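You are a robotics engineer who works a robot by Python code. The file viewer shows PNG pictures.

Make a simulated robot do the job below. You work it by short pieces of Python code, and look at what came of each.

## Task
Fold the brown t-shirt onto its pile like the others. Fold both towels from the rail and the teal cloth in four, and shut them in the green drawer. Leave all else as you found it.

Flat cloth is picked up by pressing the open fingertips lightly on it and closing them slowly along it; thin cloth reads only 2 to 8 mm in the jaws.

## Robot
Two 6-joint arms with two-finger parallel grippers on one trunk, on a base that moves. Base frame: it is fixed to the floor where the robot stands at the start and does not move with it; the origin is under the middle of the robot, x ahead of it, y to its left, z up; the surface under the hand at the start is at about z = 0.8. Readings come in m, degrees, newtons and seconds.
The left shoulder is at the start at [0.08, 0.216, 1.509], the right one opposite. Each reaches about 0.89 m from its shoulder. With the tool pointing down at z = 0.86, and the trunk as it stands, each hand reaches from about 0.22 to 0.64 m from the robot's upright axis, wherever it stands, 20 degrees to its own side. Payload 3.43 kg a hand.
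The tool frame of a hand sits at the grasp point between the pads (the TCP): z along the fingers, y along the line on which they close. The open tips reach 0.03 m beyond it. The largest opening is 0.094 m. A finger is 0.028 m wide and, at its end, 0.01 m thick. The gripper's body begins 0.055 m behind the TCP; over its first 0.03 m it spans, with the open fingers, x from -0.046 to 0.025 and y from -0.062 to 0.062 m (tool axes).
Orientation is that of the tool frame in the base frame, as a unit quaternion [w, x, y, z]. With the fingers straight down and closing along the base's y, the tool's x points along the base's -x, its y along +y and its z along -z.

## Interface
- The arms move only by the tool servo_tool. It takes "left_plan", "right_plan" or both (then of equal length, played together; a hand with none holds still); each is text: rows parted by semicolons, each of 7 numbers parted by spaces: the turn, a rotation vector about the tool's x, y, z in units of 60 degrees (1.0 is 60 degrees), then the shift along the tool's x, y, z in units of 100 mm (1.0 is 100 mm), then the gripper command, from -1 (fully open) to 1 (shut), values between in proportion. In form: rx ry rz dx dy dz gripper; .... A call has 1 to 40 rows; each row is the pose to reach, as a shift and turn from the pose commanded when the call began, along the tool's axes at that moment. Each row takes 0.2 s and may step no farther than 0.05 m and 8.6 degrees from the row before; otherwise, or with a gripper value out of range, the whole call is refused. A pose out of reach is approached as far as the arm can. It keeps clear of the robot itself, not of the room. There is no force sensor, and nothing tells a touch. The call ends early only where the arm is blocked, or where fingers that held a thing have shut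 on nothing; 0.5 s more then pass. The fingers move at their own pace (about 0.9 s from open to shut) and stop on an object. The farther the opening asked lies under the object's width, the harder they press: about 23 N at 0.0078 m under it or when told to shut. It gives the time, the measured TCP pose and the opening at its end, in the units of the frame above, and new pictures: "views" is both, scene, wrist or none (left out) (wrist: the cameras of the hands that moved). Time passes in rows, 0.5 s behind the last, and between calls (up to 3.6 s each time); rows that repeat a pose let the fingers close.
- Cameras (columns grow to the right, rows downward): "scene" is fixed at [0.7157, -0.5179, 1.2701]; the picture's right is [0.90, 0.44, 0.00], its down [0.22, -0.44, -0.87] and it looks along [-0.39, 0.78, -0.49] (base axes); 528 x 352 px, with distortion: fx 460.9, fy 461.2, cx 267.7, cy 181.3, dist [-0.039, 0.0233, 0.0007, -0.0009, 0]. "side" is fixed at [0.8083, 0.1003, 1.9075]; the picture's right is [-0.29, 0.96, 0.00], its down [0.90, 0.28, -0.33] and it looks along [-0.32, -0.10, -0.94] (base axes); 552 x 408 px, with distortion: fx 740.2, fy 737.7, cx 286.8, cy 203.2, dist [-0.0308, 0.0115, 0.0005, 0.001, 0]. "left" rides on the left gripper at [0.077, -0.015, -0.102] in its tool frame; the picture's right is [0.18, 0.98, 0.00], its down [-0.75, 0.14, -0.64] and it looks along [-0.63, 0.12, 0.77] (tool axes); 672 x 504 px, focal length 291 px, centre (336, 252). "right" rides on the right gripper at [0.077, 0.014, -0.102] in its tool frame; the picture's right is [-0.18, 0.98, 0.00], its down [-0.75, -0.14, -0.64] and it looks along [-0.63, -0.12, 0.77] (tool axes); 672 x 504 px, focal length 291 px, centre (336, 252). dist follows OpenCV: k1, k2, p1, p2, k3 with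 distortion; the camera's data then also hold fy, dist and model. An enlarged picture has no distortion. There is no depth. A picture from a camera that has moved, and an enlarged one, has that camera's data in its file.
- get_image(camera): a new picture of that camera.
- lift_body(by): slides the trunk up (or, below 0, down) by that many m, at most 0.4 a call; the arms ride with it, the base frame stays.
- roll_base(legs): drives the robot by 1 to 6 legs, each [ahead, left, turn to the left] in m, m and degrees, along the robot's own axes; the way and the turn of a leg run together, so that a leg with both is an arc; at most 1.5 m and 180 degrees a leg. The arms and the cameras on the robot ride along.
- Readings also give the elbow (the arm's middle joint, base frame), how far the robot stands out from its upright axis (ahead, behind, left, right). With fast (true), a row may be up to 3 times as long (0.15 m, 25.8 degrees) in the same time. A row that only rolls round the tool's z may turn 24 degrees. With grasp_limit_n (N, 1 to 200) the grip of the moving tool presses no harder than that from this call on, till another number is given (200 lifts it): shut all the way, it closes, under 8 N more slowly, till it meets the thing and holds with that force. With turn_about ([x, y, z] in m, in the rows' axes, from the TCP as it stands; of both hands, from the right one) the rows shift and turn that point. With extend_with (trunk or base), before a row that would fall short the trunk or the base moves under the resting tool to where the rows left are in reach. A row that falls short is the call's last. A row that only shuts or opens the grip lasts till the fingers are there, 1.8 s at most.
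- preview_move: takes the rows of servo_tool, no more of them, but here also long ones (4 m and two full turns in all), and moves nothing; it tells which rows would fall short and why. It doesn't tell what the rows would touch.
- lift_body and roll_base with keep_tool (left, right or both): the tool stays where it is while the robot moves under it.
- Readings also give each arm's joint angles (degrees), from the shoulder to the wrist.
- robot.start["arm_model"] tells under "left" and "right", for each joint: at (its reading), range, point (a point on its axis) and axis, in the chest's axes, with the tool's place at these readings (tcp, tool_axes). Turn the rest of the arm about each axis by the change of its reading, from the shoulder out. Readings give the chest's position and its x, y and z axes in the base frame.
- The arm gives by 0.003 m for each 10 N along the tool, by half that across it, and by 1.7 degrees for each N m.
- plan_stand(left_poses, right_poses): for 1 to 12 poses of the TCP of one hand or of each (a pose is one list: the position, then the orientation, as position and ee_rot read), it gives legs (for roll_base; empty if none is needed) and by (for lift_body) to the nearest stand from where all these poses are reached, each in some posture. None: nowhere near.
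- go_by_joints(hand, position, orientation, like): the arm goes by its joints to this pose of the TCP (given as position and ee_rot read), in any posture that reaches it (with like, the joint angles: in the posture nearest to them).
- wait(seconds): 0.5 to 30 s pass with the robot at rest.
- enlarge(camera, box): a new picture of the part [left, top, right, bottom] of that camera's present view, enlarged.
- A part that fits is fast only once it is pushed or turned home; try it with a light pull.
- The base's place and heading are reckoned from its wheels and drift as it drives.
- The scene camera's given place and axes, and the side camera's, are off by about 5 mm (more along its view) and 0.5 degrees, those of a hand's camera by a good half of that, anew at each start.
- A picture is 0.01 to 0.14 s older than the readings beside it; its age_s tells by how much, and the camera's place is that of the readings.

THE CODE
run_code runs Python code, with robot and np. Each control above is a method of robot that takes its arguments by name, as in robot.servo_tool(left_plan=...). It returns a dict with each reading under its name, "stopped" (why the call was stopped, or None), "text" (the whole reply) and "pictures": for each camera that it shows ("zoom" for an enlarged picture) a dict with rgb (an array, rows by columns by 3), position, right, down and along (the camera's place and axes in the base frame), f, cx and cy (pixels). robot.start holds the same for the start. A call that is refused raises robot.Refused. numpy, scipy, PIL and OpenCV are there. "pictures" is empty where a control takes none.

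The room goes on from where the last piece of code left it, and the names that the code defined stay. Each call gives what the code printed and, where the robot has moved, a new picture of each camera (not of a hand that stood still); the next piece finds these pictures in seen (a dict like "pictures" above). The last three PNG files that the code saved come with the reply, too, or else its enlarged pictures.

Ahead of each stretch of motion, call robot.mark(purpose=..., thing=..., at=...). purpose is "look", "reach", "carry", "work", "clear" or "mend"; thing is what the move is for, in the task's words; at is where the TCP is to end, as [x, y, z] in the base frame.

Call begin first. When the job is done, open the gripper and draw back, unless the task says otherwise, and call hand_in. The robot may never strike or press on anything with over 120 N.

Request:
begin()

```text
The code runs in /workdir/runs/start0.
t: 0.0
left_position: [0.4529, 0.2389, 1.0421]
left_ee_rot: [0.001, 0.001, 1.0, 0.0]
left_width: 0.094
left_joint angles: [3.6, 5.0, 0.0, 109.2, 0.0, -114.2, -3.6]
left_elbow: [0.148, 0.22, 1.151]
right_position: [0.4227, -0.1837, 0.9915]
right_ee_rot: [0.001, 0.0, 1.0, 0.0]
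right_width: 0.094
right_joint angles: [-5.3, -1.4, 0.0, 107.3, 0.0, -105.8, 5.3]
right_elbow: [0.108, -0.213, 1.145]
trunk travel left (down, up): [-0.84, 0.0]
robot x, y, heading: [-0.0038, -0.0037, 0.2]
stands out: [0.5, 0.33, 0.3, 0.3]
chest position: [0.0003, 0.0, 1.5084]
chest axes: [[1.0, 0.0, -0.0002], [0.0, 1.0, 0.0], [0.0002, 0.0, 1.0]]
at 0 s; pictures: scene, right, left, side
```

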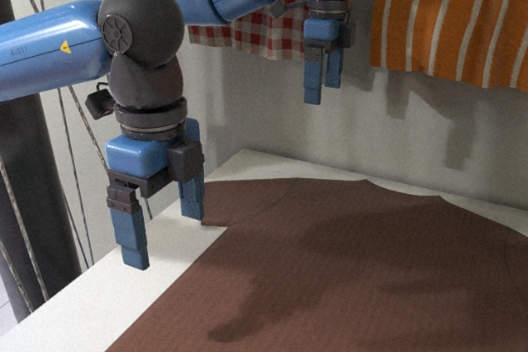

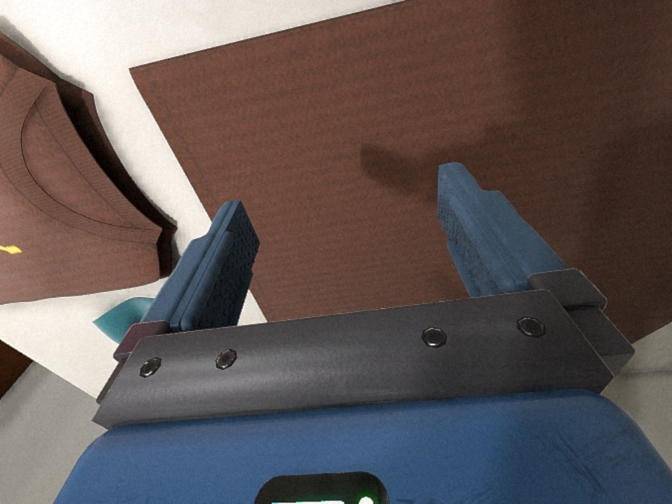

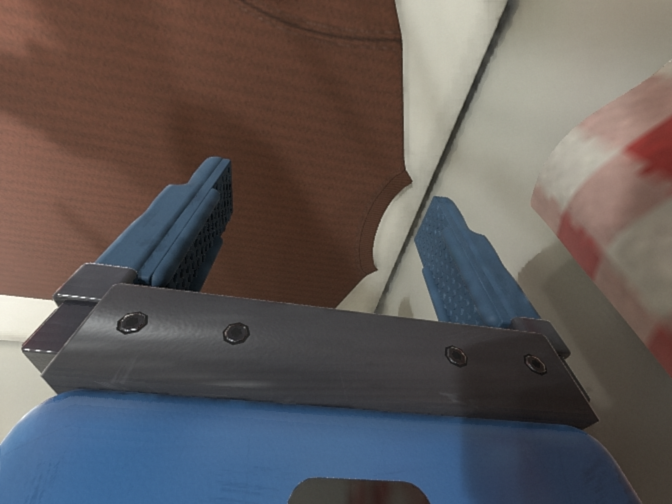

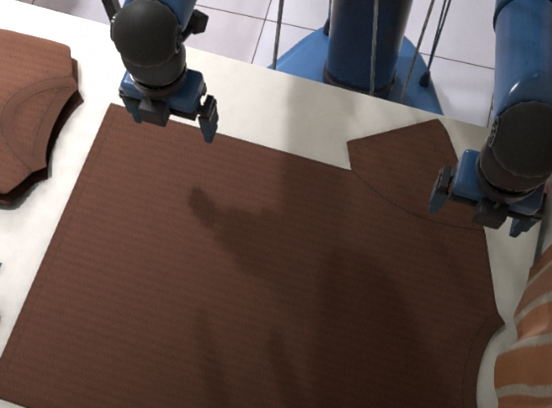

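```python
import json
print(robot.start.keys())
for k,v in robot.start.items():
    if k not in ('pictures',): print(k, v)
for k,p in robot.start['pictures'].items():
    print(k, {a:(b if a!='rgb' else b.shape) for a,b in p.items()})
import os; print(os.getcwd(), os.listdir('.'))
print([m for m in dir(robot) if not m.startswith('_')])
```

```text
dict_keys(['stopped', 'text', 't', 'left_position', 'left_ee_rot', 'left_width', 'left_joint angles', 'left_elbow', 'right_position', 'right_ee_rot', 'right_width', 'right_joint angles', 'right_elbow', 'trunk travel left (down, up)', 'robot x, y, heading', 'stands out', 'chest position', 'chest axes', 'pictures', 'arm_model'])
stopped None
text t: 0.0
left_position: [0.4529, 0.2389, 1.0421]
left_ee_rot: [0.001, 0.001, 1.0, 0.0]
left_width: 0.094
left_joint angles: [3.6, 5.0, 0.0, 109.2, 0.0, -114.2, -3.6]
left_elbow: [0.148, 0.22, 1.151]
right_position: [0.4227, -0.1837, 0.9915]
right_ee_rot: [0.001, 0.0, 1.0, 0.0]
right_width: 0.094
right_joint angles: [-5.3, -1.4, 0.0, 107.3, 0.0, -105.8, 5.3]
right_elbow: [0.108, -0.213, 1.145]
trunk travel left (down, up): [-0.84, 0.0]
robot x, y, heading: [-0.0038, -0.0037, 0.2]
stands out: [0.5, 0.33, 0.3, 0.3]
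chest position: [0.0003, 0.0, 1.5084]
chest axes: [[1.0, 0.0, -0.0002], [0.0, 1.0, 0.0], [0.0002, 0.0, 1.0]]
t 0.0
left_position [0.4529, 0.2389, 1.0421]
left_ee_rot [0.001, 0.001, 1.0, 0.0]
left_width 0.094
left_joint angles [3.6, 5.0, 0.0, 109.2, 0.0, -114.2, -3.6]
left_elbow [0.148, 0.22, 1.151]
right_position [0.4227, -0.1837, 0.9915]
right_ee_rot [0.001, 0.0, 1.0, 0.0]
right_width 0.094
right_joint angles [-5.3, -1.4, 0.0, 107.3, 0.0, -105.8, 5.3]
right_elbow [0.108, -0.213, 1.145]
trunk travel left (down, up) [-0.84, 0.0]
robot x, y, heading [-0.0038, -0.0037, 0.2]
stands out [0.5, 0.33, 0.3, 0.3]
chest position [0.0003, 0.0, 1.5084]
chest axes [[1.0, 0.0, -0.0002], [0.0, 1.0, 0.0], [0.0002, 0.0, 1.0]]
arm_model {'left': {'at': [3.55, 5.0, 0.0, 109.24, -0.04, -114.17, -3.64], 'range': [[-107.0, 107.0], [-66.0, 124.0], [0.0, 0.0], [2.0, 147.0], [-164.0, 164.0], [-115.0, 115.0], [-172.0, 172.0]], 'point': [[0.0797, 0.2156, 0.1021], [0.0797, 0.2156, 0.0002], [0.0892, 0.2162, -0.1081], [0.1481, 0.2199, -0.3576], [0.2558, 0.2265, -0.3496], [0.4523, 0.2387, -0.2609], [0.4524, 0.2388, -0.3309]], 'axis': [[-0.0002, 0.0, 1.0], [0.062, -0.9981, 0.0], [0.0, 0.0, 0.0], [0.062, -0.9981, 0.0], [-0.91, -0.0565, -0.4107], [0.0623, -0.9981, -0.0007], [-0.0013, -0.0008, 1.0]], 'slides': [False, False, False, False, False, False, False], 'tcp': [0.4526, 0.2389, -0.4659], 'tool_axes': [[-1.0, 0.0011, -0.0013], [0.0011, 1.0, 0.0008], [0.0013, 0.0008, -1.0]]}, 'right': {'at': [-5.31, -1.41, 0.0, 107.32, 0.02, -105.81, 5.32], 'range': [[-107.0, 107.0], [-66.0, 124.0], [0.0, 0.0], [2.0, 147.0], [-164.0, 164.0], [-115.0, 115.0], [-172.0, 172.0]], 'point': [[0.0797, -0.2156, 0.1021], [0.0797, -0.2156, 0.0002], [0.0771, -0.2159, -0.1085], [0.1078, -0.213, -0.363], [0.2152, -0.203, -0.3707],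 [0.4219, -0.1838, -0.3115], [0.4221, -0.1838, -0.3815]], 'axis': [[0.0002, 0.0, -1.0], [0.0926, -0.9957, 0.0], [0.0, 0.0, 0.0], [0.0926, -0.9957, 0.0], [0.9575, 0.0891, 0.2742], [0.0927, -0.9957, -0.0004], [0.0018, 0.0005, -1.0]], 'slides': [False, False, False, False, False, False, False], 'tcp': [0.4223, -0.1837, -0.5165], 'tool_axes': [[-1.0, 0.0, -0.0018], [0.0, 1.0, 0.0005], [0.0018, 0.0005, -1.0]]}}
scene {'position': array([ 0.7157, -0.5179,  1.2701]), 'right': array([0.8969, 0.4422, 0.    ]), 'down': array([ 0.2152, -0.4364, -0.8737]), 'along': array([-0.3864,  0.7836, -0.4865]), 'f': 460.9, 'cx': 267.7, 'cy': 181.3, 'fy': 461.2, 'dist': array([-0.039 ,  0.0233,  0.0007, -0.0009,  0.    ]), 'model': 'radial', 'age_s': 0.099, 'rgb': (352, 528, 3)}
right {'position': array([ 0.3447, -0.1701,  1.0931]), 'right': array([0.1847, 0.9828, 0.0011]), 'down': array([ 0.7532, -0.1423,  0.6421]), 'along': array([ 0.6313, -0.1178, -0.7665]), 'f': 291.3, 'cx': 336.0, 'cy': 252.0, 'age_s': 0.097, 'rgb': (504, 672, 3)}
left {'position': array([0.3761, 0.2253, 1.1433]), 'right': array([-0.1825,  0.9832,  0.0011]), 'down': array([0.7537, 0.1392, 0.6423]), 'along': array([ 0.6313,  0.118 , -0.7665]), 'f': 291.3, 'cx': 336.0, 'cy': 252.0, 'age_s': 0.087, 'rgb': (504, 672, 3)}
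side {'position': array([0.8083, 0.1003, 1.9075]), 'right': array([-0.2947,  0.9556,  0.    ]), 'down': array([ 0.9008,  0.2778, -0.3338]), 'along': array([-0.3189, -0.0984, -0.9427]), 'f': 740.2, 'cx': 286.8, 'cy': 203.2, 'fy': 737.7, 'dist': array([-0.0308,  0.0115,  0.0005,  0.001 ,  0.    ]), 'model': 'radial', 'age_s': 0.093, 'rgb': (408, 552, 3)}
/workdir/runs/start0 ['now.json', '.link', '.new', '.mark', '.shown', 'printed.txt', 'pics']
['Refused', 'start']
at 0 s; pictures: none, as the robot has not moved
```

```python
import cv2
from PIL import Image, ImageDraw
from scipy.spatial.transform import Rotation as Rot, Slerp
np.set_printoptions(precision=4, suppress=True)
def Kmat(p):
    return np.array([[p['f'],0,p['cx']],[0,p.get('fy',p['f']),p['cy']],[0,0,1.]])
def dist(p): return np.array(p['dist'],float) if 'dist' in p and p['dist'] is not None else np.zeros(5)
def ray(p,u,v):
    n=cv2.undistortPoints(np.array([[[u,v]]],float),Kmat(p),dist(p))[0,0]
    d=n[0]*np.array(p['right'])+n[1]*np.array(p['down'])+np.array(p['along'])
    return np.array(p['position']),d/np.linalg.norm(d)
def onz(p,u,v,z):
    o,d=ray(p,u,v); return o+d*(z-o[2])/d[2]
def onplane(p,u,v,ax,val):
    o,d=ray(p,u,v); return o+d*(val-o[ax])/d[ax]
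def proj(p,X):
    X=np.atleast_2d(X)-np.array(p['position'])
    c=np.stack([X@p['right'],X@p['down'],X@p['along']],1)
    x=c[:,0]/c[:,2]; y=c[:,1]/c[:,2]; k1,k2,p1,p2,k3=dist(p); r2=x*x+y*y
    f=1+k1*r2+k2*r2*r2+k3*r2**3
    xd=x*f+2*p1*x*y+p2*(r2+2*x*x); yd=y*f+p1*(r2+2*y*y)+2*p2*x*y
    K=Kmat(p); uv=np.stack([K[0,0]*xd+K[0,2],K[1,1]*yd+K[1,2]],1)
    uv[(c[:,2]<=0.01)|(r2>6)]=-1e4
    return uv
def tri(*obs):
    A=np.zeros((3,3));b=np.zeros(3);rs=[]
    for p,u,v in obs:
        o,d=ray(p,u,v);M=np.eye(3)-np.outer(d,d);A+=M;b+=M@o;rs.append((o,M))
    X=np.linalg.solve(A,b)
    return X,[round(float(np.linalg.norm(M@(X-o))),4) for o,M in rs]
def ortho(p,z,xr,yr,res=0.0015,grid=0.1,gain=1.0):
    xs=np.arange(xr[1],xr[0],-res); ys=np.arange(yr[1],yr[0],-res)
    XX,YY=np.meshgrid(xs,ys,indexing='ij')
    uv=proj(p,np.stack([XX.ravel(),YY.ravel(),np.full(XX.size,z)],1)).astype(np.float32).reshape(*XX.shape,2)
    im=cv2.remap(p['rgb'],uv[...,0],uv[...,1],cv2.INTER_LINEAR)
    im=np.clip(im.astype(float)*gain,0,255).astype(np.uint8)
    if grid:
        ov=im.copy()
        for x in np.arange(np.ceil(xr[0]/grid)*grid,xr[1],grid):
            r=int(round((xr[1]-x)/res)); cv2.line(ov,(0,r),(im.shape[1],r),(0,255,255),1)
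        for y in np.arange(np.ceil(yr[0]/grid)*grid,yr[1],grid):
            c=int(round((yr[1]-y)/res)); cv2.line(ov,(c,0),(c,im.shape[0]),(0,255,255),1)
        im=cv2.addWeighted(im,0.7,ov,0.3,0)
        for x in np.arange(np.ceil(xr[0]/grid)*grid,xr[1],grid):
            r=int(round((xr[1]-x)/res)); cv2.putText(im,'%.2f'%x,(2,r-2),0,0.4,(255,255,0),1)
        for y in np.arange(np.ceil(yr[0]/grid)*grid,yr[1],grid):
            c=int(round((yr[1]-y)/res)); cv2.putText(im,'%.2f'%y,(c+2,12),0,0.4,(255,255,0),1)
    return im
def save(im,name): Image.fromarray(im).save(name)
P0=robot.start['pictures']
for c in ['side','right','left']:
    save(ortho(P0[c],0.8,(0.0,1.3),(-1.1,0.7),res=0.002),f'o_{c}.png')
```

```text
at 0 s; pictures: o_side.png, o_right.png, o_left.png
```

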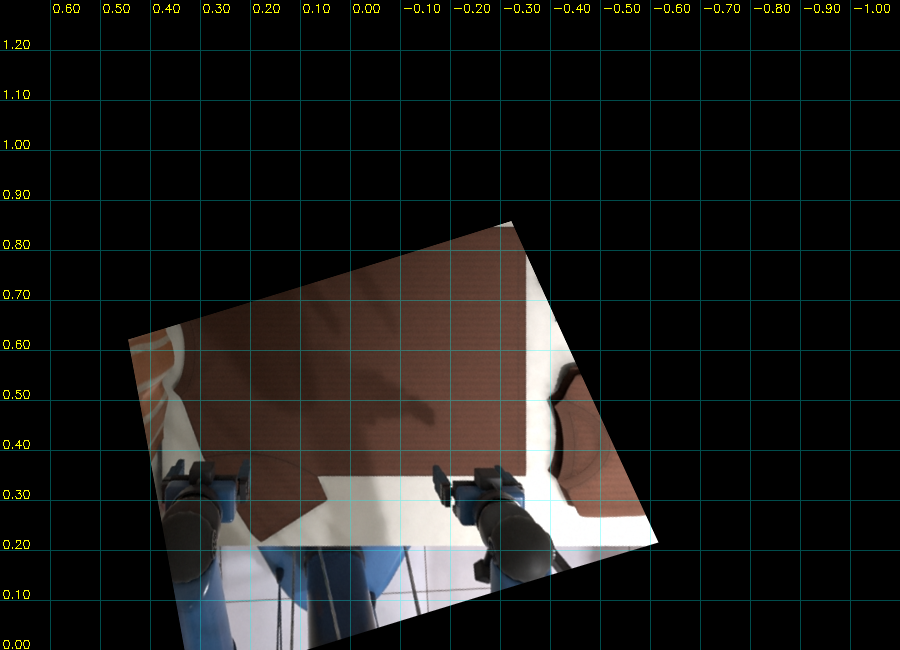

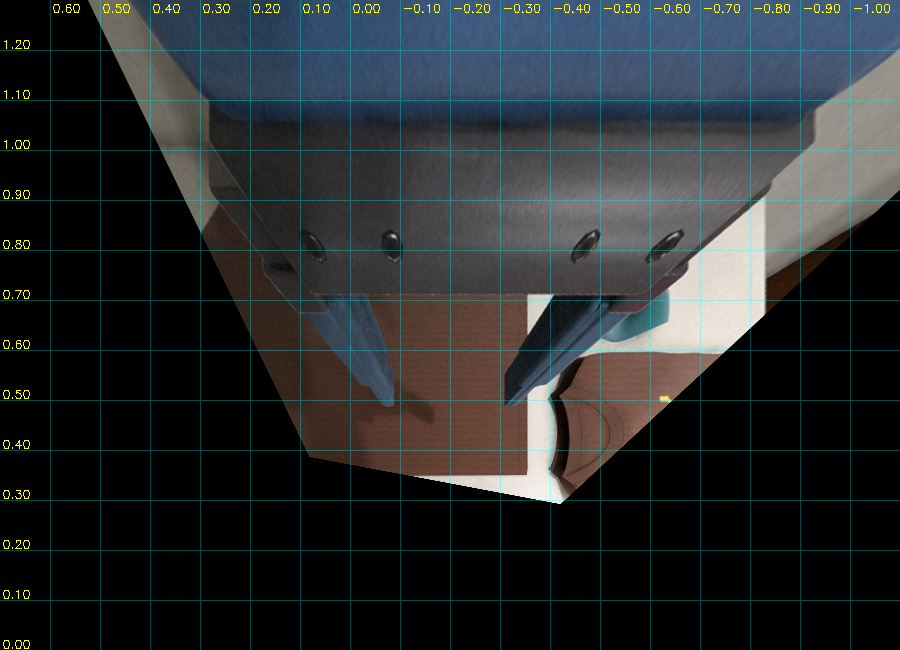

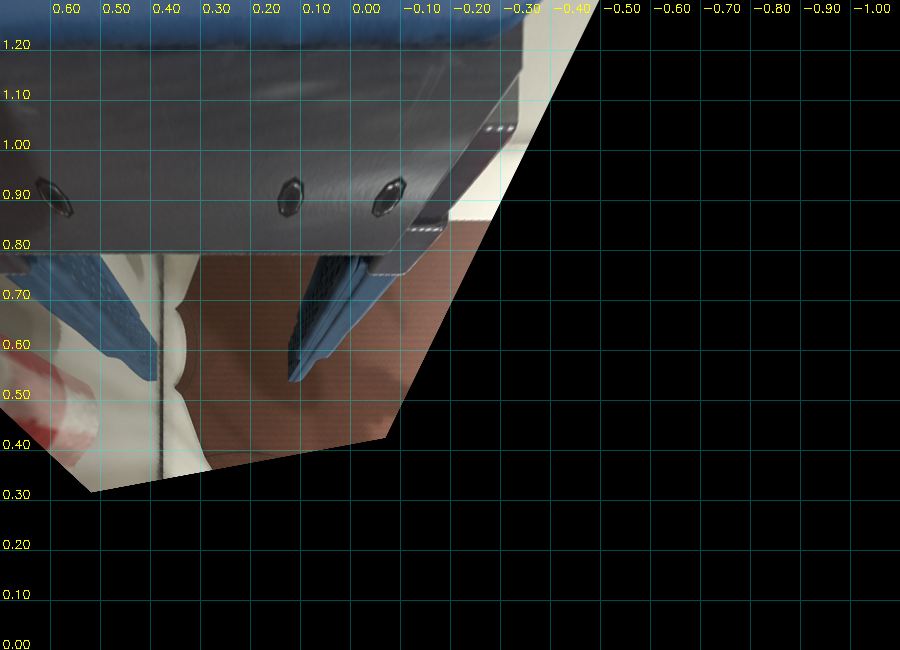

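```python
z1=robot.enlarge(camera='right',box=[0,0,260,400])['pictures']['zoom']
z2=robot.enlarge(camera='scene',box=[150,0,528,250])['pictures']['zoom']
z3=robot.enlarge(camera='side',box=[0,0,200,300])['pictures']['zoom']
for z in (z1,z2,z3): print({a:(b if a!='rgb' else b.shape) for a,b in z.items()})
```

```text
{'position': array([ 0.3447, -0.1701,  1.0931]), 'right': array([0.1847, 0.9828, 0.0011]), 'down': array([ 0.7532, -0.1423,  0.6421]), 'along': array([ 0.6313, -0.1178, -0.7665]), 'f': 367.0, 'cx': 423.4, 'cy': 317.5, 'age_s': 0.097, 'rgb': (504, 672, 3)}
{'position': array([ 0.7157, -0.5179,  1.2701]), 'right': array([0.8969, 0.4422, 0.    ]), 'down': array([ 0.2152, -0.4364, -0.8737]), 'along': array([-0.3864,  0.7836, -0.4865]), 'f': 635.5, 'cx': 163.3, 'cy': 254.3, 'age_s': 0.099, 'rgb': (354, 528, 3)}
{'position': array([0.8083, 0.1003, 1.9075]), 'right': array([-0.2947,  0.9556,  0.    ]), 'down': array([ 0.9008,  0.2778, -0.3338]), 'along': array([-0.3189, -0.0984, -0.9427]), 'f': 1003.0, 'cx': 393.5, 'cy': 278.4, 'age_s': 0.093, 'rgb': (411, 552, 3)}
at 0 s; pictures: 002_zoom.png, 003_zoom.png, 004_zoom.png
```

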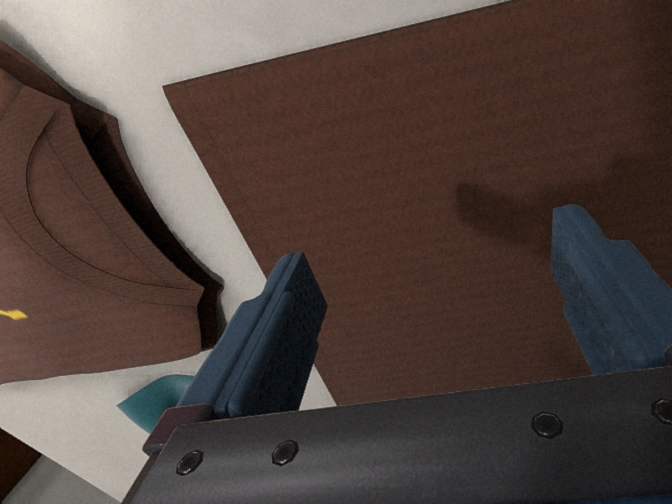

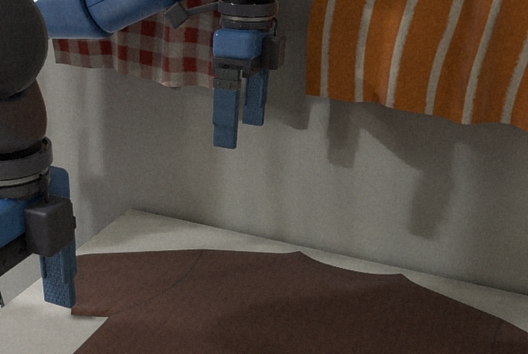

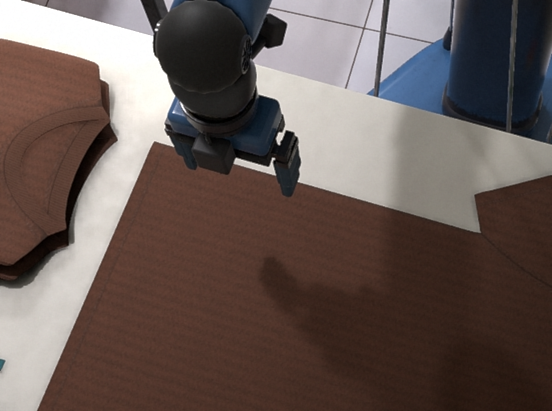

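```python
def crop(p,box,s=4,name=None,gain=1.0,step=20):
    l,t,r,b=box
    im=cv2.resize(p['rgb'][t:b,l:r],None,fx=s,fy=s,interpolation=cv2.INTER_CUBIC)
    im=np.clip(im.astype(float)*gain,0,255).astype(np.uint8)
    for u in range((l//step+1)*step,r,step):
        x=int((u-l+0.5)*s); cv2.line(im,(x,0),(x,6),(0,255,255),1); cv2.putText(im,str(u),(x-10,18),0,0.35,(0,255,255),1)
    for v in range((t//step+1)*step,b,step):
        y=int((v-t+0.5)*s); cv2.line(im,(0,y),(6,y),(0,255,255),1); cv2.putText(im,str(v),(8,y+4),0,0.35,(0,255,255),1)
    if name: save(im,name)
    return im
S,Sc,Rr,Ll=P0['side'],P0['scene'],P0['right'],P0['left']
print('hem corner',tri((S,111,103),(Rr,130,69)))
print('armpit',tri((S,351,169),(Sc,228,227)))
print('sleeve low',tri((S,347,142),(Sc,202,224)))
print('neck near',tri((S,504,322),(Sc,365,180),(Ll,412,181)))
print('neck far',tri((Sc,439,196),(Ll,377,270)))
for n,(u,v) in dict(sleevetip=(439,119),hemfar=(0,388),shoulder=(484,228),tab1=(0,7),tab2=(480,125)).items(): print(n,onz(S,u,v,0.8))
a=robot.enlarge(camera='side',box=[0,20,130,220])['pictures']['zoom']
b=robot.enlarge(camera='right',box=[0,20,200,170])['pictures']['zoom']
c=robot.enlarge(camera='right',box=[0,170,200,320])['pictures']['zoom']
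```

```text
hem corner (array([ 0.3517, -0.3474,  0.8053]), [0.0006, 0.0006])
armpit (array([0.3459, 0.0666, 0.7934]), [0.0016, 0.0016])
sleeve low (array([0.3033, 0.0477, 0.7984]), [0.0012, 0.0012])
neck near (array([0.5217, 0.3524, 0.7951]), [0.004, 0.0041, 0.005])
neck far (array([0.6783, 0.3472, 0.7992]), [0.0055, 0.0055])
sleevetip [0.2175 0.1818 0.8   ]
hemfar [ 0.8333 -0.3325  0.8   ]
shoulder [0.382  0.2929 0.8   ]
tab1 [ 0.2303 -0.6085  0.8   ]
tab2 [0.2081 0.2491 0.8   ]
at 0 s; pictures: 005_zoom.png, 006_zoom.png, 007_zoom.png
```

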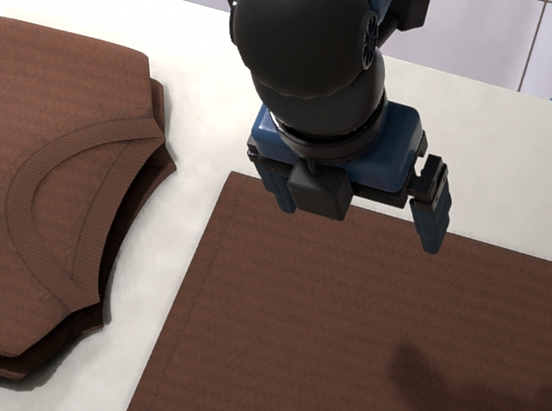

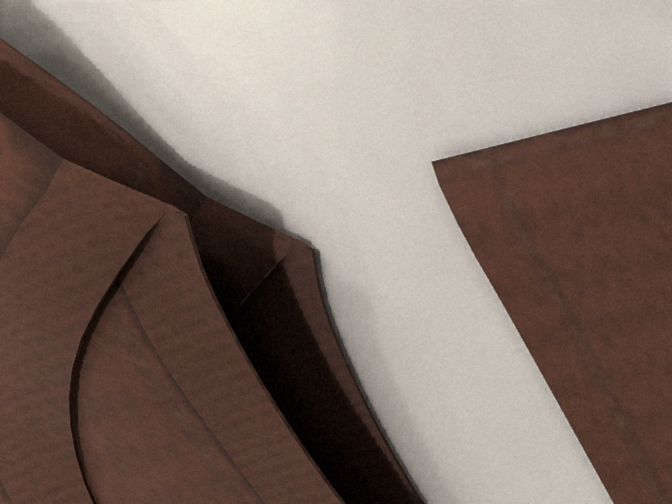

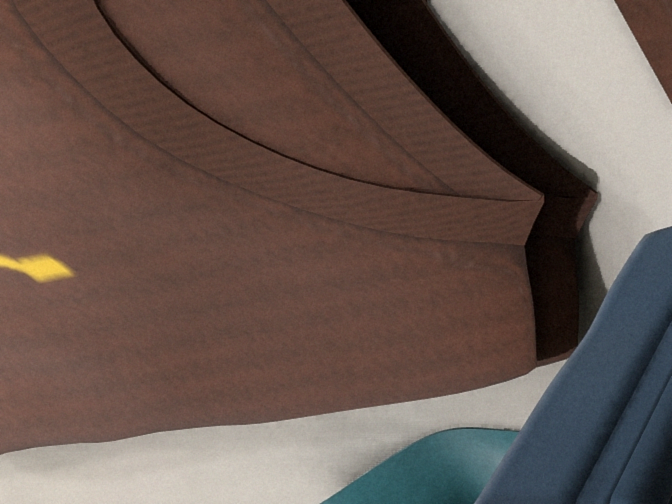

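```python
print('top neck near',tri((a,165,137),(b,187,214)))
print('top neck far',tri((a,101,301),(c,543,195)))
print('low neck near',tri((a,176,169),(b,317,250)))
print('low neck far',tri((a,103,325),(c,598,190)))
print('top far corner',tri((a,15,357),(c,535,368)))
for uv in [(148,55),(100,40),(0,18)]: print('near edge',onz(a,*uv,0.835))
for uv in [(535,368),(400,405),(200,428),(0,452)]: print('far edge',onz(c,*uv,0.835))

AM=robot.start['arm_model']
def FKc(side,q,full=False):
    m=AM[side]; R=np.eye(3); t=np.zeros(3); pts=[]
    for i in range(7):
        ax=np.array(m['axis'][i]); p=np.array(m['point'][i])
        pts.append(R@p+t)
        if np.linalg.norm(ax)<0.5: continue
        Ri=Rot.from_rotvec(ax/np.linalg.norm(ax)*np.radians(q[i]-m['at'][i])).as_matrix()
        t=R@(p-Ri@p)+t; R=R@Ri
    P=R@np.array(m['tcp'])+t; RR=R@np.array(m['tool_axes']).T
    return (P,RR,pts) if full else (P,RR)
def chest_of(r): return np.array(r['chest position']), np.array(r['chest axes']).T
def mkchest(x,y,z,h): return np.array([x,y,z]), Rot.from_euler('z',h,degrees=True).as_matrix()
from scipy.optimize import least_squares
IDX=[0,1,3,4,5,6]
def IK(side,P,R,chest,q0):
    c,C=chest; Pc=C.T@(np.array(P)-c); Rc=C.T@R
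    rg=np.array(AM[side]['range'])[IDX]
    def f(x):
        q=np.zeros(7); q[IDX]=x; p,r=FKc(side,q)
        return np.r_[(p-Pc)*1000, Rot.from_matrix(r@Rc.T).as_rotvec()*300]
    x0=np.clip(np.array(q0,float)[IDX],rg[:,0]+0.01,rg[:,1]-0.01)
    s=least_squares(f,x0,bounds=(rg[:,0],rg[:,1]),max_nfev=60)
    q=np.zeros(7); q[IDX]=s.x
    return q,float(np.linalg.norm(s.fun))
print(FKc('left',robot.start['left_joint angles']))
d=robot.enlarge(camera='side',box=[250,0,480,140])['pictures']['zoom']
e=robot.enlarge(camera='scene',box=[0,60,220,352])['pictures']['zoom']
```

```text
top neck near (array([ 0.3486, -0.4005,  0.8268]), [0.0007, 0.0007])
top neck far (array([ 0.4944, -0.3952,  0.8257]), [0.0012, 0.0012])
low neck near (array([ 0.363 , -0.3917,  0.8044]), [0.0001, 0.0001])
low neck far (array([ 0.5075, -0.3937,  0.8051]), [0.0001, 0.0001])
top far corner (array([ 0.5593, -0.4339,  0.8362]), [0.0006, 0.0006])
near edge [ 0.2856 -0.4396  0.835 ]
near edge [ 0.2842 -0.4828  0.835 ]
near edge [ 0.2892 -0.57    0.835 ]
far edge [ 0.5604 -0.436   0.835 ]
far edge [ 0.5691 -0.4987  0.835 ]
far edge [ 0.5664 -0.5849  0.835 ]
far edge [ 0.564  -0.6757  0.835 ]
(array([ 0.4524,  0.2391, -0.4661]), array([[-1.    , -0.0002,  0.0001],
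       [-0.0002,  1.    ,  0.0001],
       [-0.0001,  0.0001, -1.    ]]))
at 0 s; pictures: 008_zoom.png, 009_zoom.png
```

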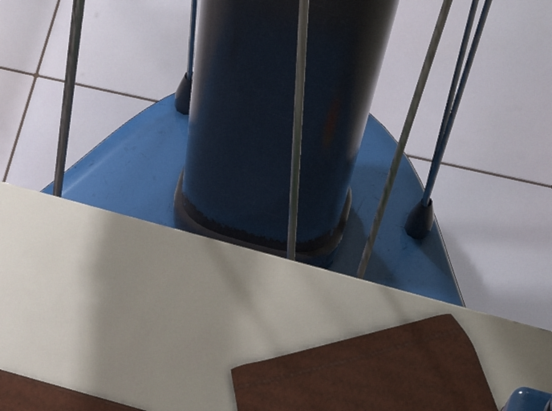

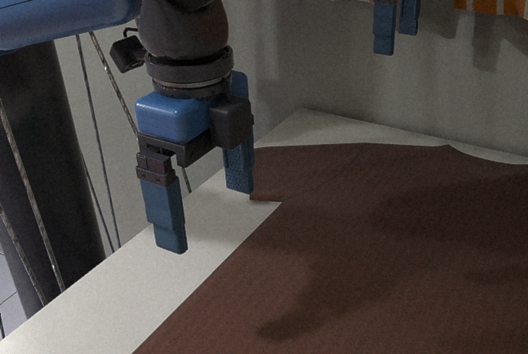

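```python
def plane(p,A,B):
    o,d1=ray(p,*A); _,d2=ray(p,*B); n=np.cross(d1,d2); n/=np.linalg.norm(n); return n,n@o
Ld={'r':((78,0),(58,195)),'c':((303,0),(292,257)),'l':((447,0),(362,275)),'colR':((197,0),(183,185)),'colL':((396,0),(347,210))}
Le={'1':((0,105),(45,303)),'2':((92,35),(135,130)),'3':((80,35),(120,245)),'4':((0,240),(22,290)),'col':((55,45),(105,255))}
for k,v in Ld.items():
    for j,w in Le.items():
        n1,c1=plane(d,*v); n2,c2=plane(e,*w)
        out=[]
        for z in (0.3,0.8,1.1):
            X=np.linalg.solve(np.array([n1,n2,[0,0,1]]),[c1,c2,z]); out.append(X[:2].round(3))
        print(k,j,out)
```

```text
r 1 [array([ 0.044, -0.178]), array([ 0.052, -0.141]), array([ 0.057, -0.119])]
r 2 [array([ 0.466, -0.086]), array([ 0.296, -0.088]), array([ 0.195, -0.089])]
r 3 [array([ 0.209, -0.142]), array([ 0.195, -0.11 ]), array([ 0.187, -0.091])]
r 4 [array([ 0.078, -0.17 ]), array([-0.009, -0.155]), array([-0.062, -0.145])]
r col [array([ 0.196, -0.145]), array([ 0.167, -0.116]), array([ 0.15 , -0.099])]
c 1 [array([-0.249,  0.006]), array([-0.147, -0.016]), array([-0.086, -0.029])]
c 2 [array([0.203, 0.108]), array([0.118, 0.044]), array([0.067, 0.005])]
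c 3 [array([-0.032,  0.055]), array([0.031, 0.024]), array([0.069, 0.006])]
c 4 [array([-0.283, -0.002]), array([-0.254, -0.04 ]), array([-0.236, -0.063])]
c col [array([-0.063,  0.048]), array([-0.009,  0.015]), array([ 0.023, -0.005])]
l 1 [array([-0.443,  0.128]), array([-0.373,  0.125]), array([-0.33 ,  0.124])]
l 2 [array([0.193, 0.116]), array([0.018, 0.118]), array([-0.088,  0.119])]
l 3 [array([-0.113,  0.122]), array([-0.086,  0.12 ]), array([-0.069,  0.119])]
l 4 [array([-0.564,  0.13 ]), array([-0.617,  0.13 ]), array([-0.648,  0.13 ])]
l col [array([-0.163,  0.123]), array([-0.152,  0.121]), array([-0.145,  0.12 ])]
colR 1 [array([-0.111, -0.081]), array([-0.054, -0.075]), array([-0.02 , -0.071])]
colR 2 [array([0.329, 0.015]), array([ 0.202, -0.019]), array([ 0.126, -0.039])]
colR 3 [array([ 0.083, -0.039]), array([ 0.108, -0.039]), array([ 0.124, -0.039])]
colR 4 [array([-0.112, -0.081]), array([-0.14 , -0.093]), array([-0.157, -0.101])]
colR col [array([ 0.06 , -0.044]), array([ 0.074, -0.047]), array([ 0.082, -0.049])]
colL 1 [array([-0.362,  0.077]), array([-0.284,  0.07 ]), array([-0.238,  0.066])]
colL 2 [array([0.208, 0.105]), array([0.06 , 0.087]), array([-0.029,  0.076])]
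colL 3 [array([-0.075,  0.091]), array([-0.039,  0.082]), array([-0.018,  0.077])]
colL 4 [array([-0.441,  0.073]), array([-0.469,  0.061]), array([-0.486,  0.054])]
colL col [array([-0.117,  0.089]), array([-0.095,  0.079]), array([-0.082,  0.073])]
at 0 s; pictures: none, as the robot has not moved
```

```python
import time
f1=robot.enlarge(camera='side',box=[400,200,552,408])['pictures']['zoom']
f2=robot.enlarge(camera='scene',box=[170,0,420,130])['pictures']['zoom']
f3=robot.enlarge(camera='side',box=[400,0,552,220])['pictures']['zoom']
for y in (0.30,0.33,0.36):
    print(y,'orange LL',onplane(Sc,372,66,1,y),'red LL',onplane(Sc,190,42,1,y),'red R',onplane(Sc,303,58,1,y),'leftcam',onplane(Ll,535,205,1,y),onplane(Ll,672,60,1,y),onplane(Ll,672,385,1,y))
```

```text
0.3 orange LL [0.5211 0.3    1.0504] red LL [0.1289 0.3    1.0549] red R [0.3874 0.3    1.0495] leftcam [0.4136 0.3    1.0587] [0.3712 0.3    1.0668] [0.4195 0.3    1.1165]
0.33 orange LL [0.514  0.33   1.0424] red LL [0.1074 0.33   1.047 ] red R [0.3754 0.33   1.0414] leftcam [0.4286 0.33   1.0247] [0.3692 0.33   1.0361] [0.437  0.33   1.1057]
0.36 orange LL [0.5069 0.36   1.0343] red LL [0.0859 0.36   1.0391] red R [0.3633 0.36   1.0333] leftcam [0.4437 0.36   0.9907] [0.3673 0.36   1.0053] [0.4544 0.36   1.095 ]
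at 0 s; pictures: 010_zoom.png, 011_zoom.png, 012_zoom.png
```

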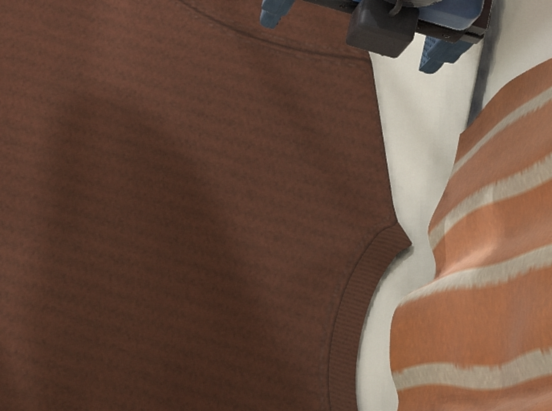

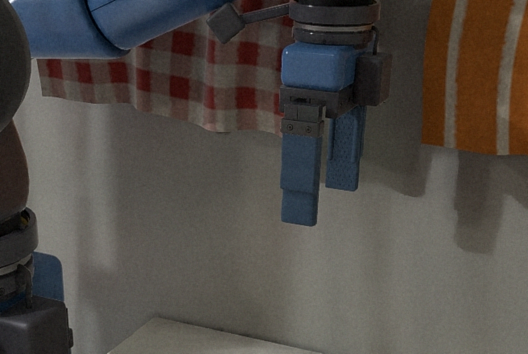

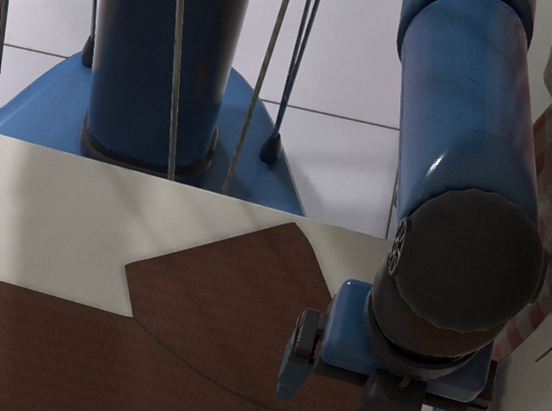

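```python
RD=np.diag([-1.,1,-1])
def Rz(a): return Rot.from_euler('z',a,degrees=True).as_matrix()
def Ry(a): return Rot.from_euler('y',a,degrees=True).as_matrix()
def Rx(a): return Rot.from_euler('x',a,degrees=True).as_matrix()
def ori(yaw=0,tilt=0,az=0): return Rz(az)@Ry(-tilt)@Rz(-az)@Rz(yaw)@RD
def q2R(q): return Rot.from_quat([q[1],q[2],q[3],q[0]]).as_matrix()
def R2q(R): q=Rot.from_matrix(R).as_quat(); return [float(q[3]),float(q[0]),float(q[1]),float(q[2])]
def gcmd(w): return float(np.clip(1-2*w/0.094,-1,1))
SIDES=('left','right')
class St: pass
st=St(); st.last=robot.start; st.cmd={}; st.w={'left':0.094,'right':0.094}; st.log=[]
def meas(s,r=None):
    r=r or st.last; return np.array(r[s+'_position']),q2R(r[s+'_ee_rot'])
def sync(sides=SIDES):
    for s in sides: st.cmd[s]=meas(s)
sync()
def report(r):
    print('t',r['t'],'stopped:',r['stopped'],'base',r['robot x, y, heading'],'chest',r['chest position'])
    for s in SIDES:
        p,R=meas(s,r); pc,Rc=st.cmd[s]
        print(' ',s,p,'err mm',((p-pc)*1000).round(1),'deg %.1f'%np.degrees(Rot.from_matrix(R@Rc.T).magnitude()),'w',r[s+'_width'],'q',r[s+'_joint angles'],'el',r[s+'_elbow'])
from scipy.interpolate import PchipInterpolator, CubicSpline
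def plan(keys,v=0.04,w=7.0,dw=0.03,ease=True,smooth=True,nmin=1,start=None):
    """keys: {side:[(P,R,width),...]} equal length; -> {side:[(P,R,w)...]} rows"""
    sides=list(keys); K={s:[((start or {}).get(s) or (*st.cmd[s],st.w[s]))]+list(keys[s]) for s in sides}
    n=len(K[sides[0]]); T=[0]
    for i in range(1,n):
        c=1e-3
        for s in sides:
            a,b=K[s][i-1],K[s][i]
            c=max(c,np.linalg.norm(np.array(b[0])-a[0])/v,np.degrees(Rot.from_matrix(a[1].T@b[1]).magnitude())/w,abs(b[2]-a[2])/dw)
        T.append(T[-1]+c)
    T=np.array(T); F={}
    for s in sides:
        Ps=np.array([k[0] for k in K[s]],float); Ws=np.array([k[2] for k in K[s]],float)
        fp=PchipInterpolator(T,Ps) if (smooth and n>2) else (lambda t,Ps=Ps: np.array([np.interp(t,T,Ps[:,j]) for j in range(3)]).T)
        F[s]=(fp,Slerp(T,Rot.from_matrix(np.array([k[1] for k in K[s]]))),Ws)
    tt=np.linspace(0,T[-1],600); cost=np.zeros(599)
    for s in sides:
        P=F[s][0](tt); Q=F[s][1](tt); W=np.interp(tt,T,F[s][2])
        cost=np.maximum.reduce([cost,np.linalg.norm(np.diff(P,axis=0),axis=1)/v,np.degrees((Q[:-1].inv()*Q[1:]).magnitude())/w,np.abs(np.diff(W))/dw])
    C=np.r_[0,np.cumsum(cost+1e-9)]; L=C[-1]
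    e=(ease,ease) if isinstance(ease,bool) else ease
    N=max(nmin,int(np.ceil(L+(0.5*e[0]+0.7*e[1] if L>1.5 else 0))))
    sp=np.ones(N)
    if N>=3:
        if e[0]: sp[0]=0.5
        if e[1]: sp[-1]=0.45; sp[-2]=0.85
    u=np.cumsum(sp)/sp.sum()*L; ts=np.clip(np.interp(u,C,tt),0,T[-1])
    return {s:[(np.array(F[s][0](np.array([t]))[0]),F[s][1](t).as_matrix(),float(np.interp(t,T,F[s][2]))) for t in ts] for s in sides}
def endof(rows): return {s:rows[s][-1] for s in rows}
def cat(*rs): return {s:sum([r[s] for r in rs],[]) for s in rs[0]}
def txt(s,rows):
    p0,R0=st.cmd[s]; out=[]
    for P,R,w in rows:
        rv=np.degrees(Rot.from_matrix(R0.T@R).as_rotvec())/60; d=R0.T@(np.array(P)-p0)*10
        out.append(' '.join('%.5f'%x for x in [*rv,*d,gcmd(w)]))
    return '; '.join(out)
def check(rows,chest=None,q0=None,verbose=True,every=1):
    chest=chest or chest_of(st.last); res={}
    for s in rows:
        q=np.array((q0 or {}).get(s,st.last[s+'_joint angles']),float); qs=[];es=[];els=[]
        rr=rows[s][::every]+([rows[s][-1]] if every>1 else [])
        for P,R,w in rr:
            q,e=IK(s,P,R,chest,q); qs.append(q); es.append(e); els.append(chest[0]+chest[1]@FKc(s,q,True)[2][3])
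        qs=np.array(qs); els=np.array(els); res[s]=(qs,np.array(es),els)
        if verbose: print(s,'n',len(rows[s]),'maxerr %.1f'%max(es),'bad',[i for i,e in enumerate(es) if e>1],'\n  qmin',qs.min(0).round(),'qmax',qs.max(0).round(),'maxstep',np.abs(np.diff(qs,axis=0)).max().round() if len(qs)>1 else 0,'\n  elbow min',els.min(0).round(2),'max',els.max(0).round(2))
    return res
def run(rows,views='none',quiet=False,**kw):
    n=len(next(iter(rows.values()))); nch=int(np.ceil(n/40)); ch=int(np.ceil(n/nch)); r=None
    for i in range(0,n,ch):
        part={s:rows[s][i:i+ch] for s in rows}
        args={s+'_plan':txt(s,part[s]) for s in part}
        if views!='none' and i+ch>=n: args['views']=views
        r=robot.servo_tool(**args,**kw); st.last=r
        for s in part: st.cmd[s]=(np.array(part[s][-1][0]),part[s][-1][1]); st.w[s]=part[s][-1][2]
        if r['stopped']:
            report(r); print(r['text']); sync(list(part)); raise RuntimeError('stopped: '+str(r['stopped']))
    if not quiet: report(r)
    return r
def body(fn,**kw):
    r=getattr(robot,fn)(**kw); st.last=r; sync(); report(r); return r
def pic(cam): return robot.get_image(camera=cam)['pictures'][cam]
def tipdrop(R,w=0.0):
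    # depth of the lowest fingertip corner under the TCP
    c=np.array([[sx*0.014,sy*(w/2+0.01),0.03] for sx in(-1,1) for sy in(-1,1)])
    return -(c@R.T)[:,2].min()
def tcp_for(tip,R):
    # TCP such that the middle of the tip end is over tip[:2] and the lowest corner is at tip[2]
    P=np.array(tip,float)-R@np.array([0,0,0.03]); P[2]=tip[2]+tipdrop(R); return P
ZT=0.80
def foldarc(g,xf,r_h,t0,t1,ys,n=8,zend=0.012,sgn=1):
    out=[]
    for a in np.linspace(0,np.pi,n+1)[1:]:
        r=xf-g[0]; R=ori(0,t0+(t1-t0)*a/np.pi)
        out.append((tcp_for([xf-r*np.cos(a),ys,ZT+r_h*np.sin(a)+zend*a/np.pi],R),R,0.0))
    return out
for cz in (1.28,1.24,1.20):
    gl=np.array([0.25,0.168]); gr=np.array([0.37,-0.30])
    stt={'left':(tcp_for([*gl,ZT],ori(0,20)),ori(0,20),0),'right':(tcp_for([*gr,ZT],ori(0,25)),ori(0,25),0)}
    rows=plan({'left':foldarc(gl,0.46,0.18,20,-15,gl[1]),'right':foldarc(gr,0.46,0.09,25,-40,gr[1])},start=stt)
    print(cz); check(rows,mkchest(0,-0.075,cz,0))
```

```text
1.28
left n 17 maxerr 127.2 bad [0, 1, 2, 3, 4, 5, 6, 7, 8, 9, 10, 11, 12, 13, 16] 
  qmin [   2.  -41.    0.   12.   -1. -115.  -16.] qmax [ 16.  64.   0. 147.   5. -88.  -2.] maxstep 24.0 
  elbow min [-0.12  0.08  0.92] max [0.42 0.16 1.16]
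right n 17 maxerr 117.1 bad [3, 4, 5, 6, 7, 8, 9, 10, 11, 12, 13, 14, 15, 16] 
  qmin [   1.  -22.    0.   17.   -1. -115.   -2.] qmax [  3.  59.   0. 138.   1. -92.  -1.] maxstep 42.0 
  elbow min [-0.02 -0.3   0.92] max [ 0.41 -0.29  1.12]
1.24
left n 17 maxerr 153.8 bad [0, 1, 2, 3, 4, 5, 6, 7, 8, 9, 10, 11, 12, 13, 14] 
  qmin [   2.  -36.    0.   23.   -1. -115.  -16.] qmax [ 17.  62.   0. 147.   6. -94.  -2.] maxstep 21.0 
  elbow min [-0.09  0.09  0.88] max [0.42 0.16 1.1 ]
right n 17 maxerr 146.0 bad [2, 3, 4, 5, 6, 7, 8, 9, 10, 11, 12, 13, 14, 15, 16] 
  qmin [   1.  -19.    0.    2.   -1. -115.   -2.] qmax [   3.   73.    0.  143.    1. -101.   -1.] maxstep 72.0 
  elbow min [-0.   -0.3   0.88] max [ 0.44 -0.29  1.17]
1.2
left n 17 maxerr 180.1 bad [0, 1, 2, 3, 4, 5, 6, 7, 8, 9, 10, 11, 12, 13, 14] 
  qmin [   2.  -27.    0.   26.   -1. -115.  -16.] qmax [  18.   75.    0.  147.    7. -106.   -3.] maxstep 70.0 
  elbow min [-0.05  0.1   0.84] max [0.44 0.16 1.14]
right n 17 maxerr 174.0 bad [0, 1, 2, 3, 4, 5, 6, 7, 8, 9, 10, 11, 12, 13, 14, 15, 16] 
  qmin [   1.  -14.    0.    2.   -1. -115.   -2.] qmax [   3.   77.    0.  147.    1. -110.   -1.] maxstep 85.0 
  elbow min [ 0.03 -0.3   0.84] max [ 0.44 -0.29  1.16]
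at 0 s; pictures: none, as the robot has not moved
```

```python
robot.mark(purpose='reach',thing='brown t-shirt (near sleeve and hem corner)',at=[0.375,-0.325,0.83])
body('roll_base',legs=[[0,-0.075,0]])
rows=plan({'left':[(np.array([0.255,0.172,1.0]),ori(90),0.04)],'right':[(np.array([0.375,-0.325,1.0]),ori(-45),0.045)]})
res=check(rows)
if max(res[s][1].max() for s in res)<1: r=run(rows)
```

```text
t 1.7 stopped: None base [-0.0021, -0.0745, -0.3] chest [0.0003, -0.081, 1.5084]
  left [0.4531 0.1595 1.0432] err mm [0. 0. 0.] deg 0.0 w 0.094 q [3.5, 5.0, 0.0, 109.2, -0.1, -114.2, -3.6] el [0.149, 0.145, 1.151]
  right [ 0.4226 -0.2628  0.9907] err mm [0. 0. 0.] deg 0.0 w 0.094 q [-5.3, -1.4, 0.0, 107.3, 0.0, -105.8, 5.3] el [0.108, -0.288, 1.145]
left n 15 maxerr 0.0 bad [] 
  qmin [   4.  -28.    0.  110.   -0. -114.   -0.] qmax [  12.    4.    0.  131.    0. -102.   78.] maxstep 6.0 
  elbow min [-0.06  0.11  1.15] max [0.14 0.14 1.17]
right n 15 maxerr 0.0 bad [] 
  qmin [  -5.   -9.    0.  108.   -0. -108.    7.] qmax [   6.   -2.    0.  116.    0. -106.   39.] maxstep 3.0 
  elbow min [ 0.06 -0.3   1.14] max [ 0.11 -0.29  1.14]
t 5.4 stopped: None base [-0.0021, -0.0746, -0.3] chest [0.0002, -0.0748, 1.5084]
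  left [0.255  0.1761 0.9989] err mm [ 0.   4.1 -1.1] deg 0.5 w 0.0391 q [12.0, -28.5, 0.0, 130.8, 0.5, -102.2, 78.1] el [-0.057, 0.112, 1.172]
  right [ 0.375  -0.3213  1.0013] err mm [0.  3.7 1.3] deg 0.5 w 0.044 q [5.7, -8.7, 0.0, 116.4, -0.4, -107.6, 39.2] el [0.062, -0.289, 1.145]
at 5 s; pictures: scene, right, left, side
```

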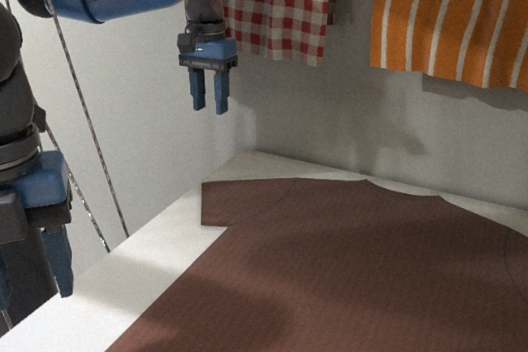

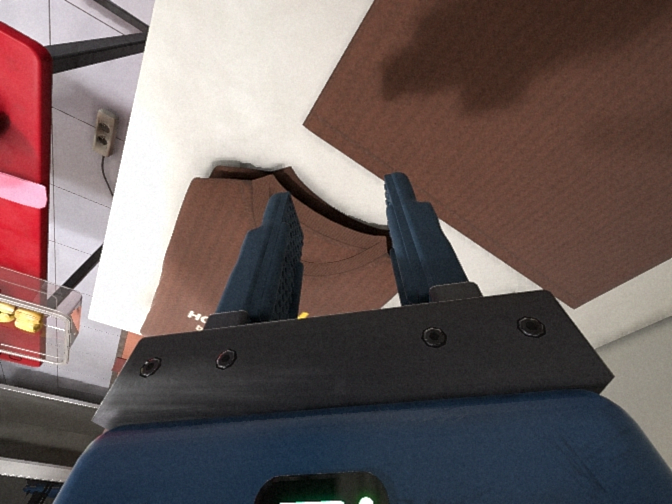

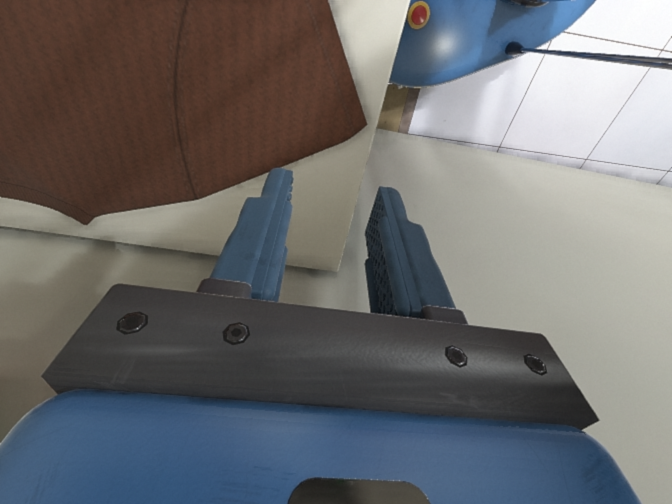

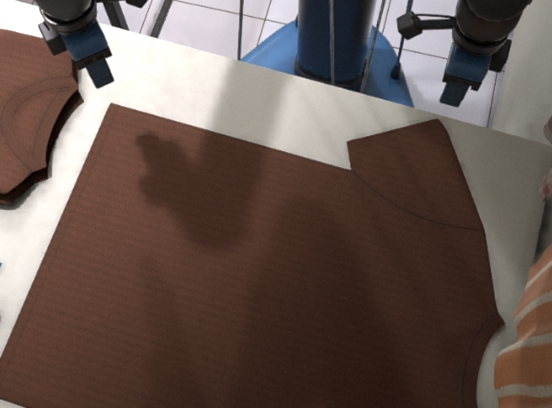

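```python
sync()
P1=dict(seen)
print({k:(v['position']) for k,v in P1.items()})
crop(P1['right'],[0,0,336,420],2.5 if False else 2,'c1.png',step=40)
save(ortho(P1['right'],0.8,(0.0,1.3),(-1.3,0.3),res=0.002),'o_r.png')
save(ortho(P1['left'],0.8,(0.1,0.7),(-0.1,0.5),res=0.001,grid=0.05),'o_l.png')
print('hem',tri((P1['right'],303,124),(Rr,130,69)),tri((P1['right'],303,124),(Rr,130,69),(S,111,103)))
print('tip',tri((P1['left'],367,125),(P1['side'],439,119),(P1['scene'],202,183)))
print('shoulder',tri((P1['left'],194,200),(P1['side'],484,228),(P1['scene'],296,178)))
print('neck',tri((P1['left'],86,224),(Ll,412,181)))
print('far hem',onz(P1['right'],577,308,0.8))
```

```text
{'scene': array([ 0.7157, -0.5179,  1.2701]), 'right': array([ 0.3297, -0.2565,  1.1023]), 'left': array([0.2696, 0.1005, 1.1006]), 'side': array([0.8083, 0.1003, 1.9075])}
hem (array([ 0.3521, -0.3481,  0.8054]), [0.0006, 0.0006]) (array([ 0.3521, -0.3474,  0.8058]), [0.0008, 0.0006, 0.0008])
tip (array([0.2194, 0.1804, 0.7966]), [0.0043, 0.0036, 0.0024])
shoulder (array([0.3902, 0.2887, 0.8048]), [0.0093, 0.0066, 0.0094])
neck (array([0.5192, 0.3432, 0.8184]), [0.003, 0.003])
far hem [ 0.8638 -0.3459  0.8   ]
at 5 s; pictures: c1.png, o_r.png, o_l.png
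```

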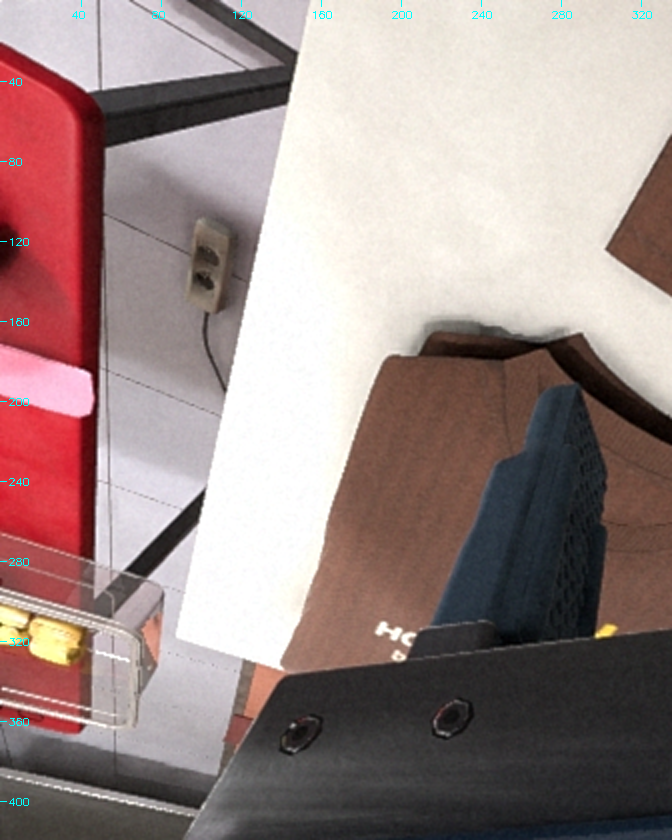

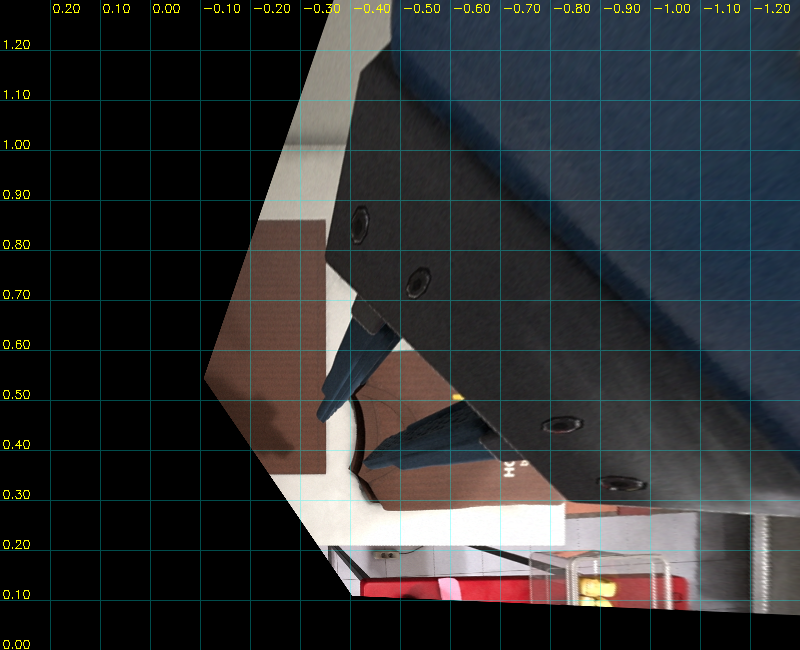

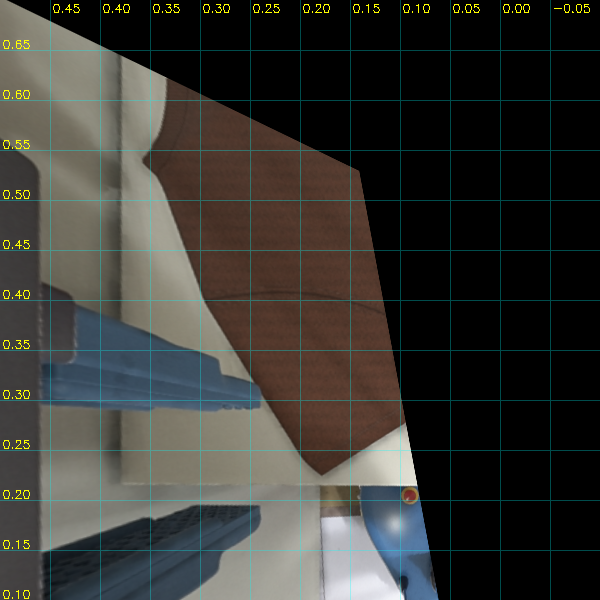

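```python
r=body('lift_body',by=-0.13)
```

```text
t 7.5 stopped: None base [-0.0021, -0.0746, -0.3] chest [0.0002, -0.0748, 1.3785]
  left [0.2553 0.1757 0.8695] err mm [0. 0. 0.] deg 0.0 w 0.0391 q [11.8, -28.5, 0.0, 130.9, 0.5, -102.3, 78.2] el [-0.057, 0.112, 1.042]
  right [ 0.3753 -0.321   0.8723] err mm [0. 0. 0.] deg 0.0 w 0.044 q [5.6, -8.6, 0.0, 116.6, -0.4, -107.7, 39.2] el [0.062, -0.289, 1.015]
at 7 s; pictures: scene, right, left, side
```

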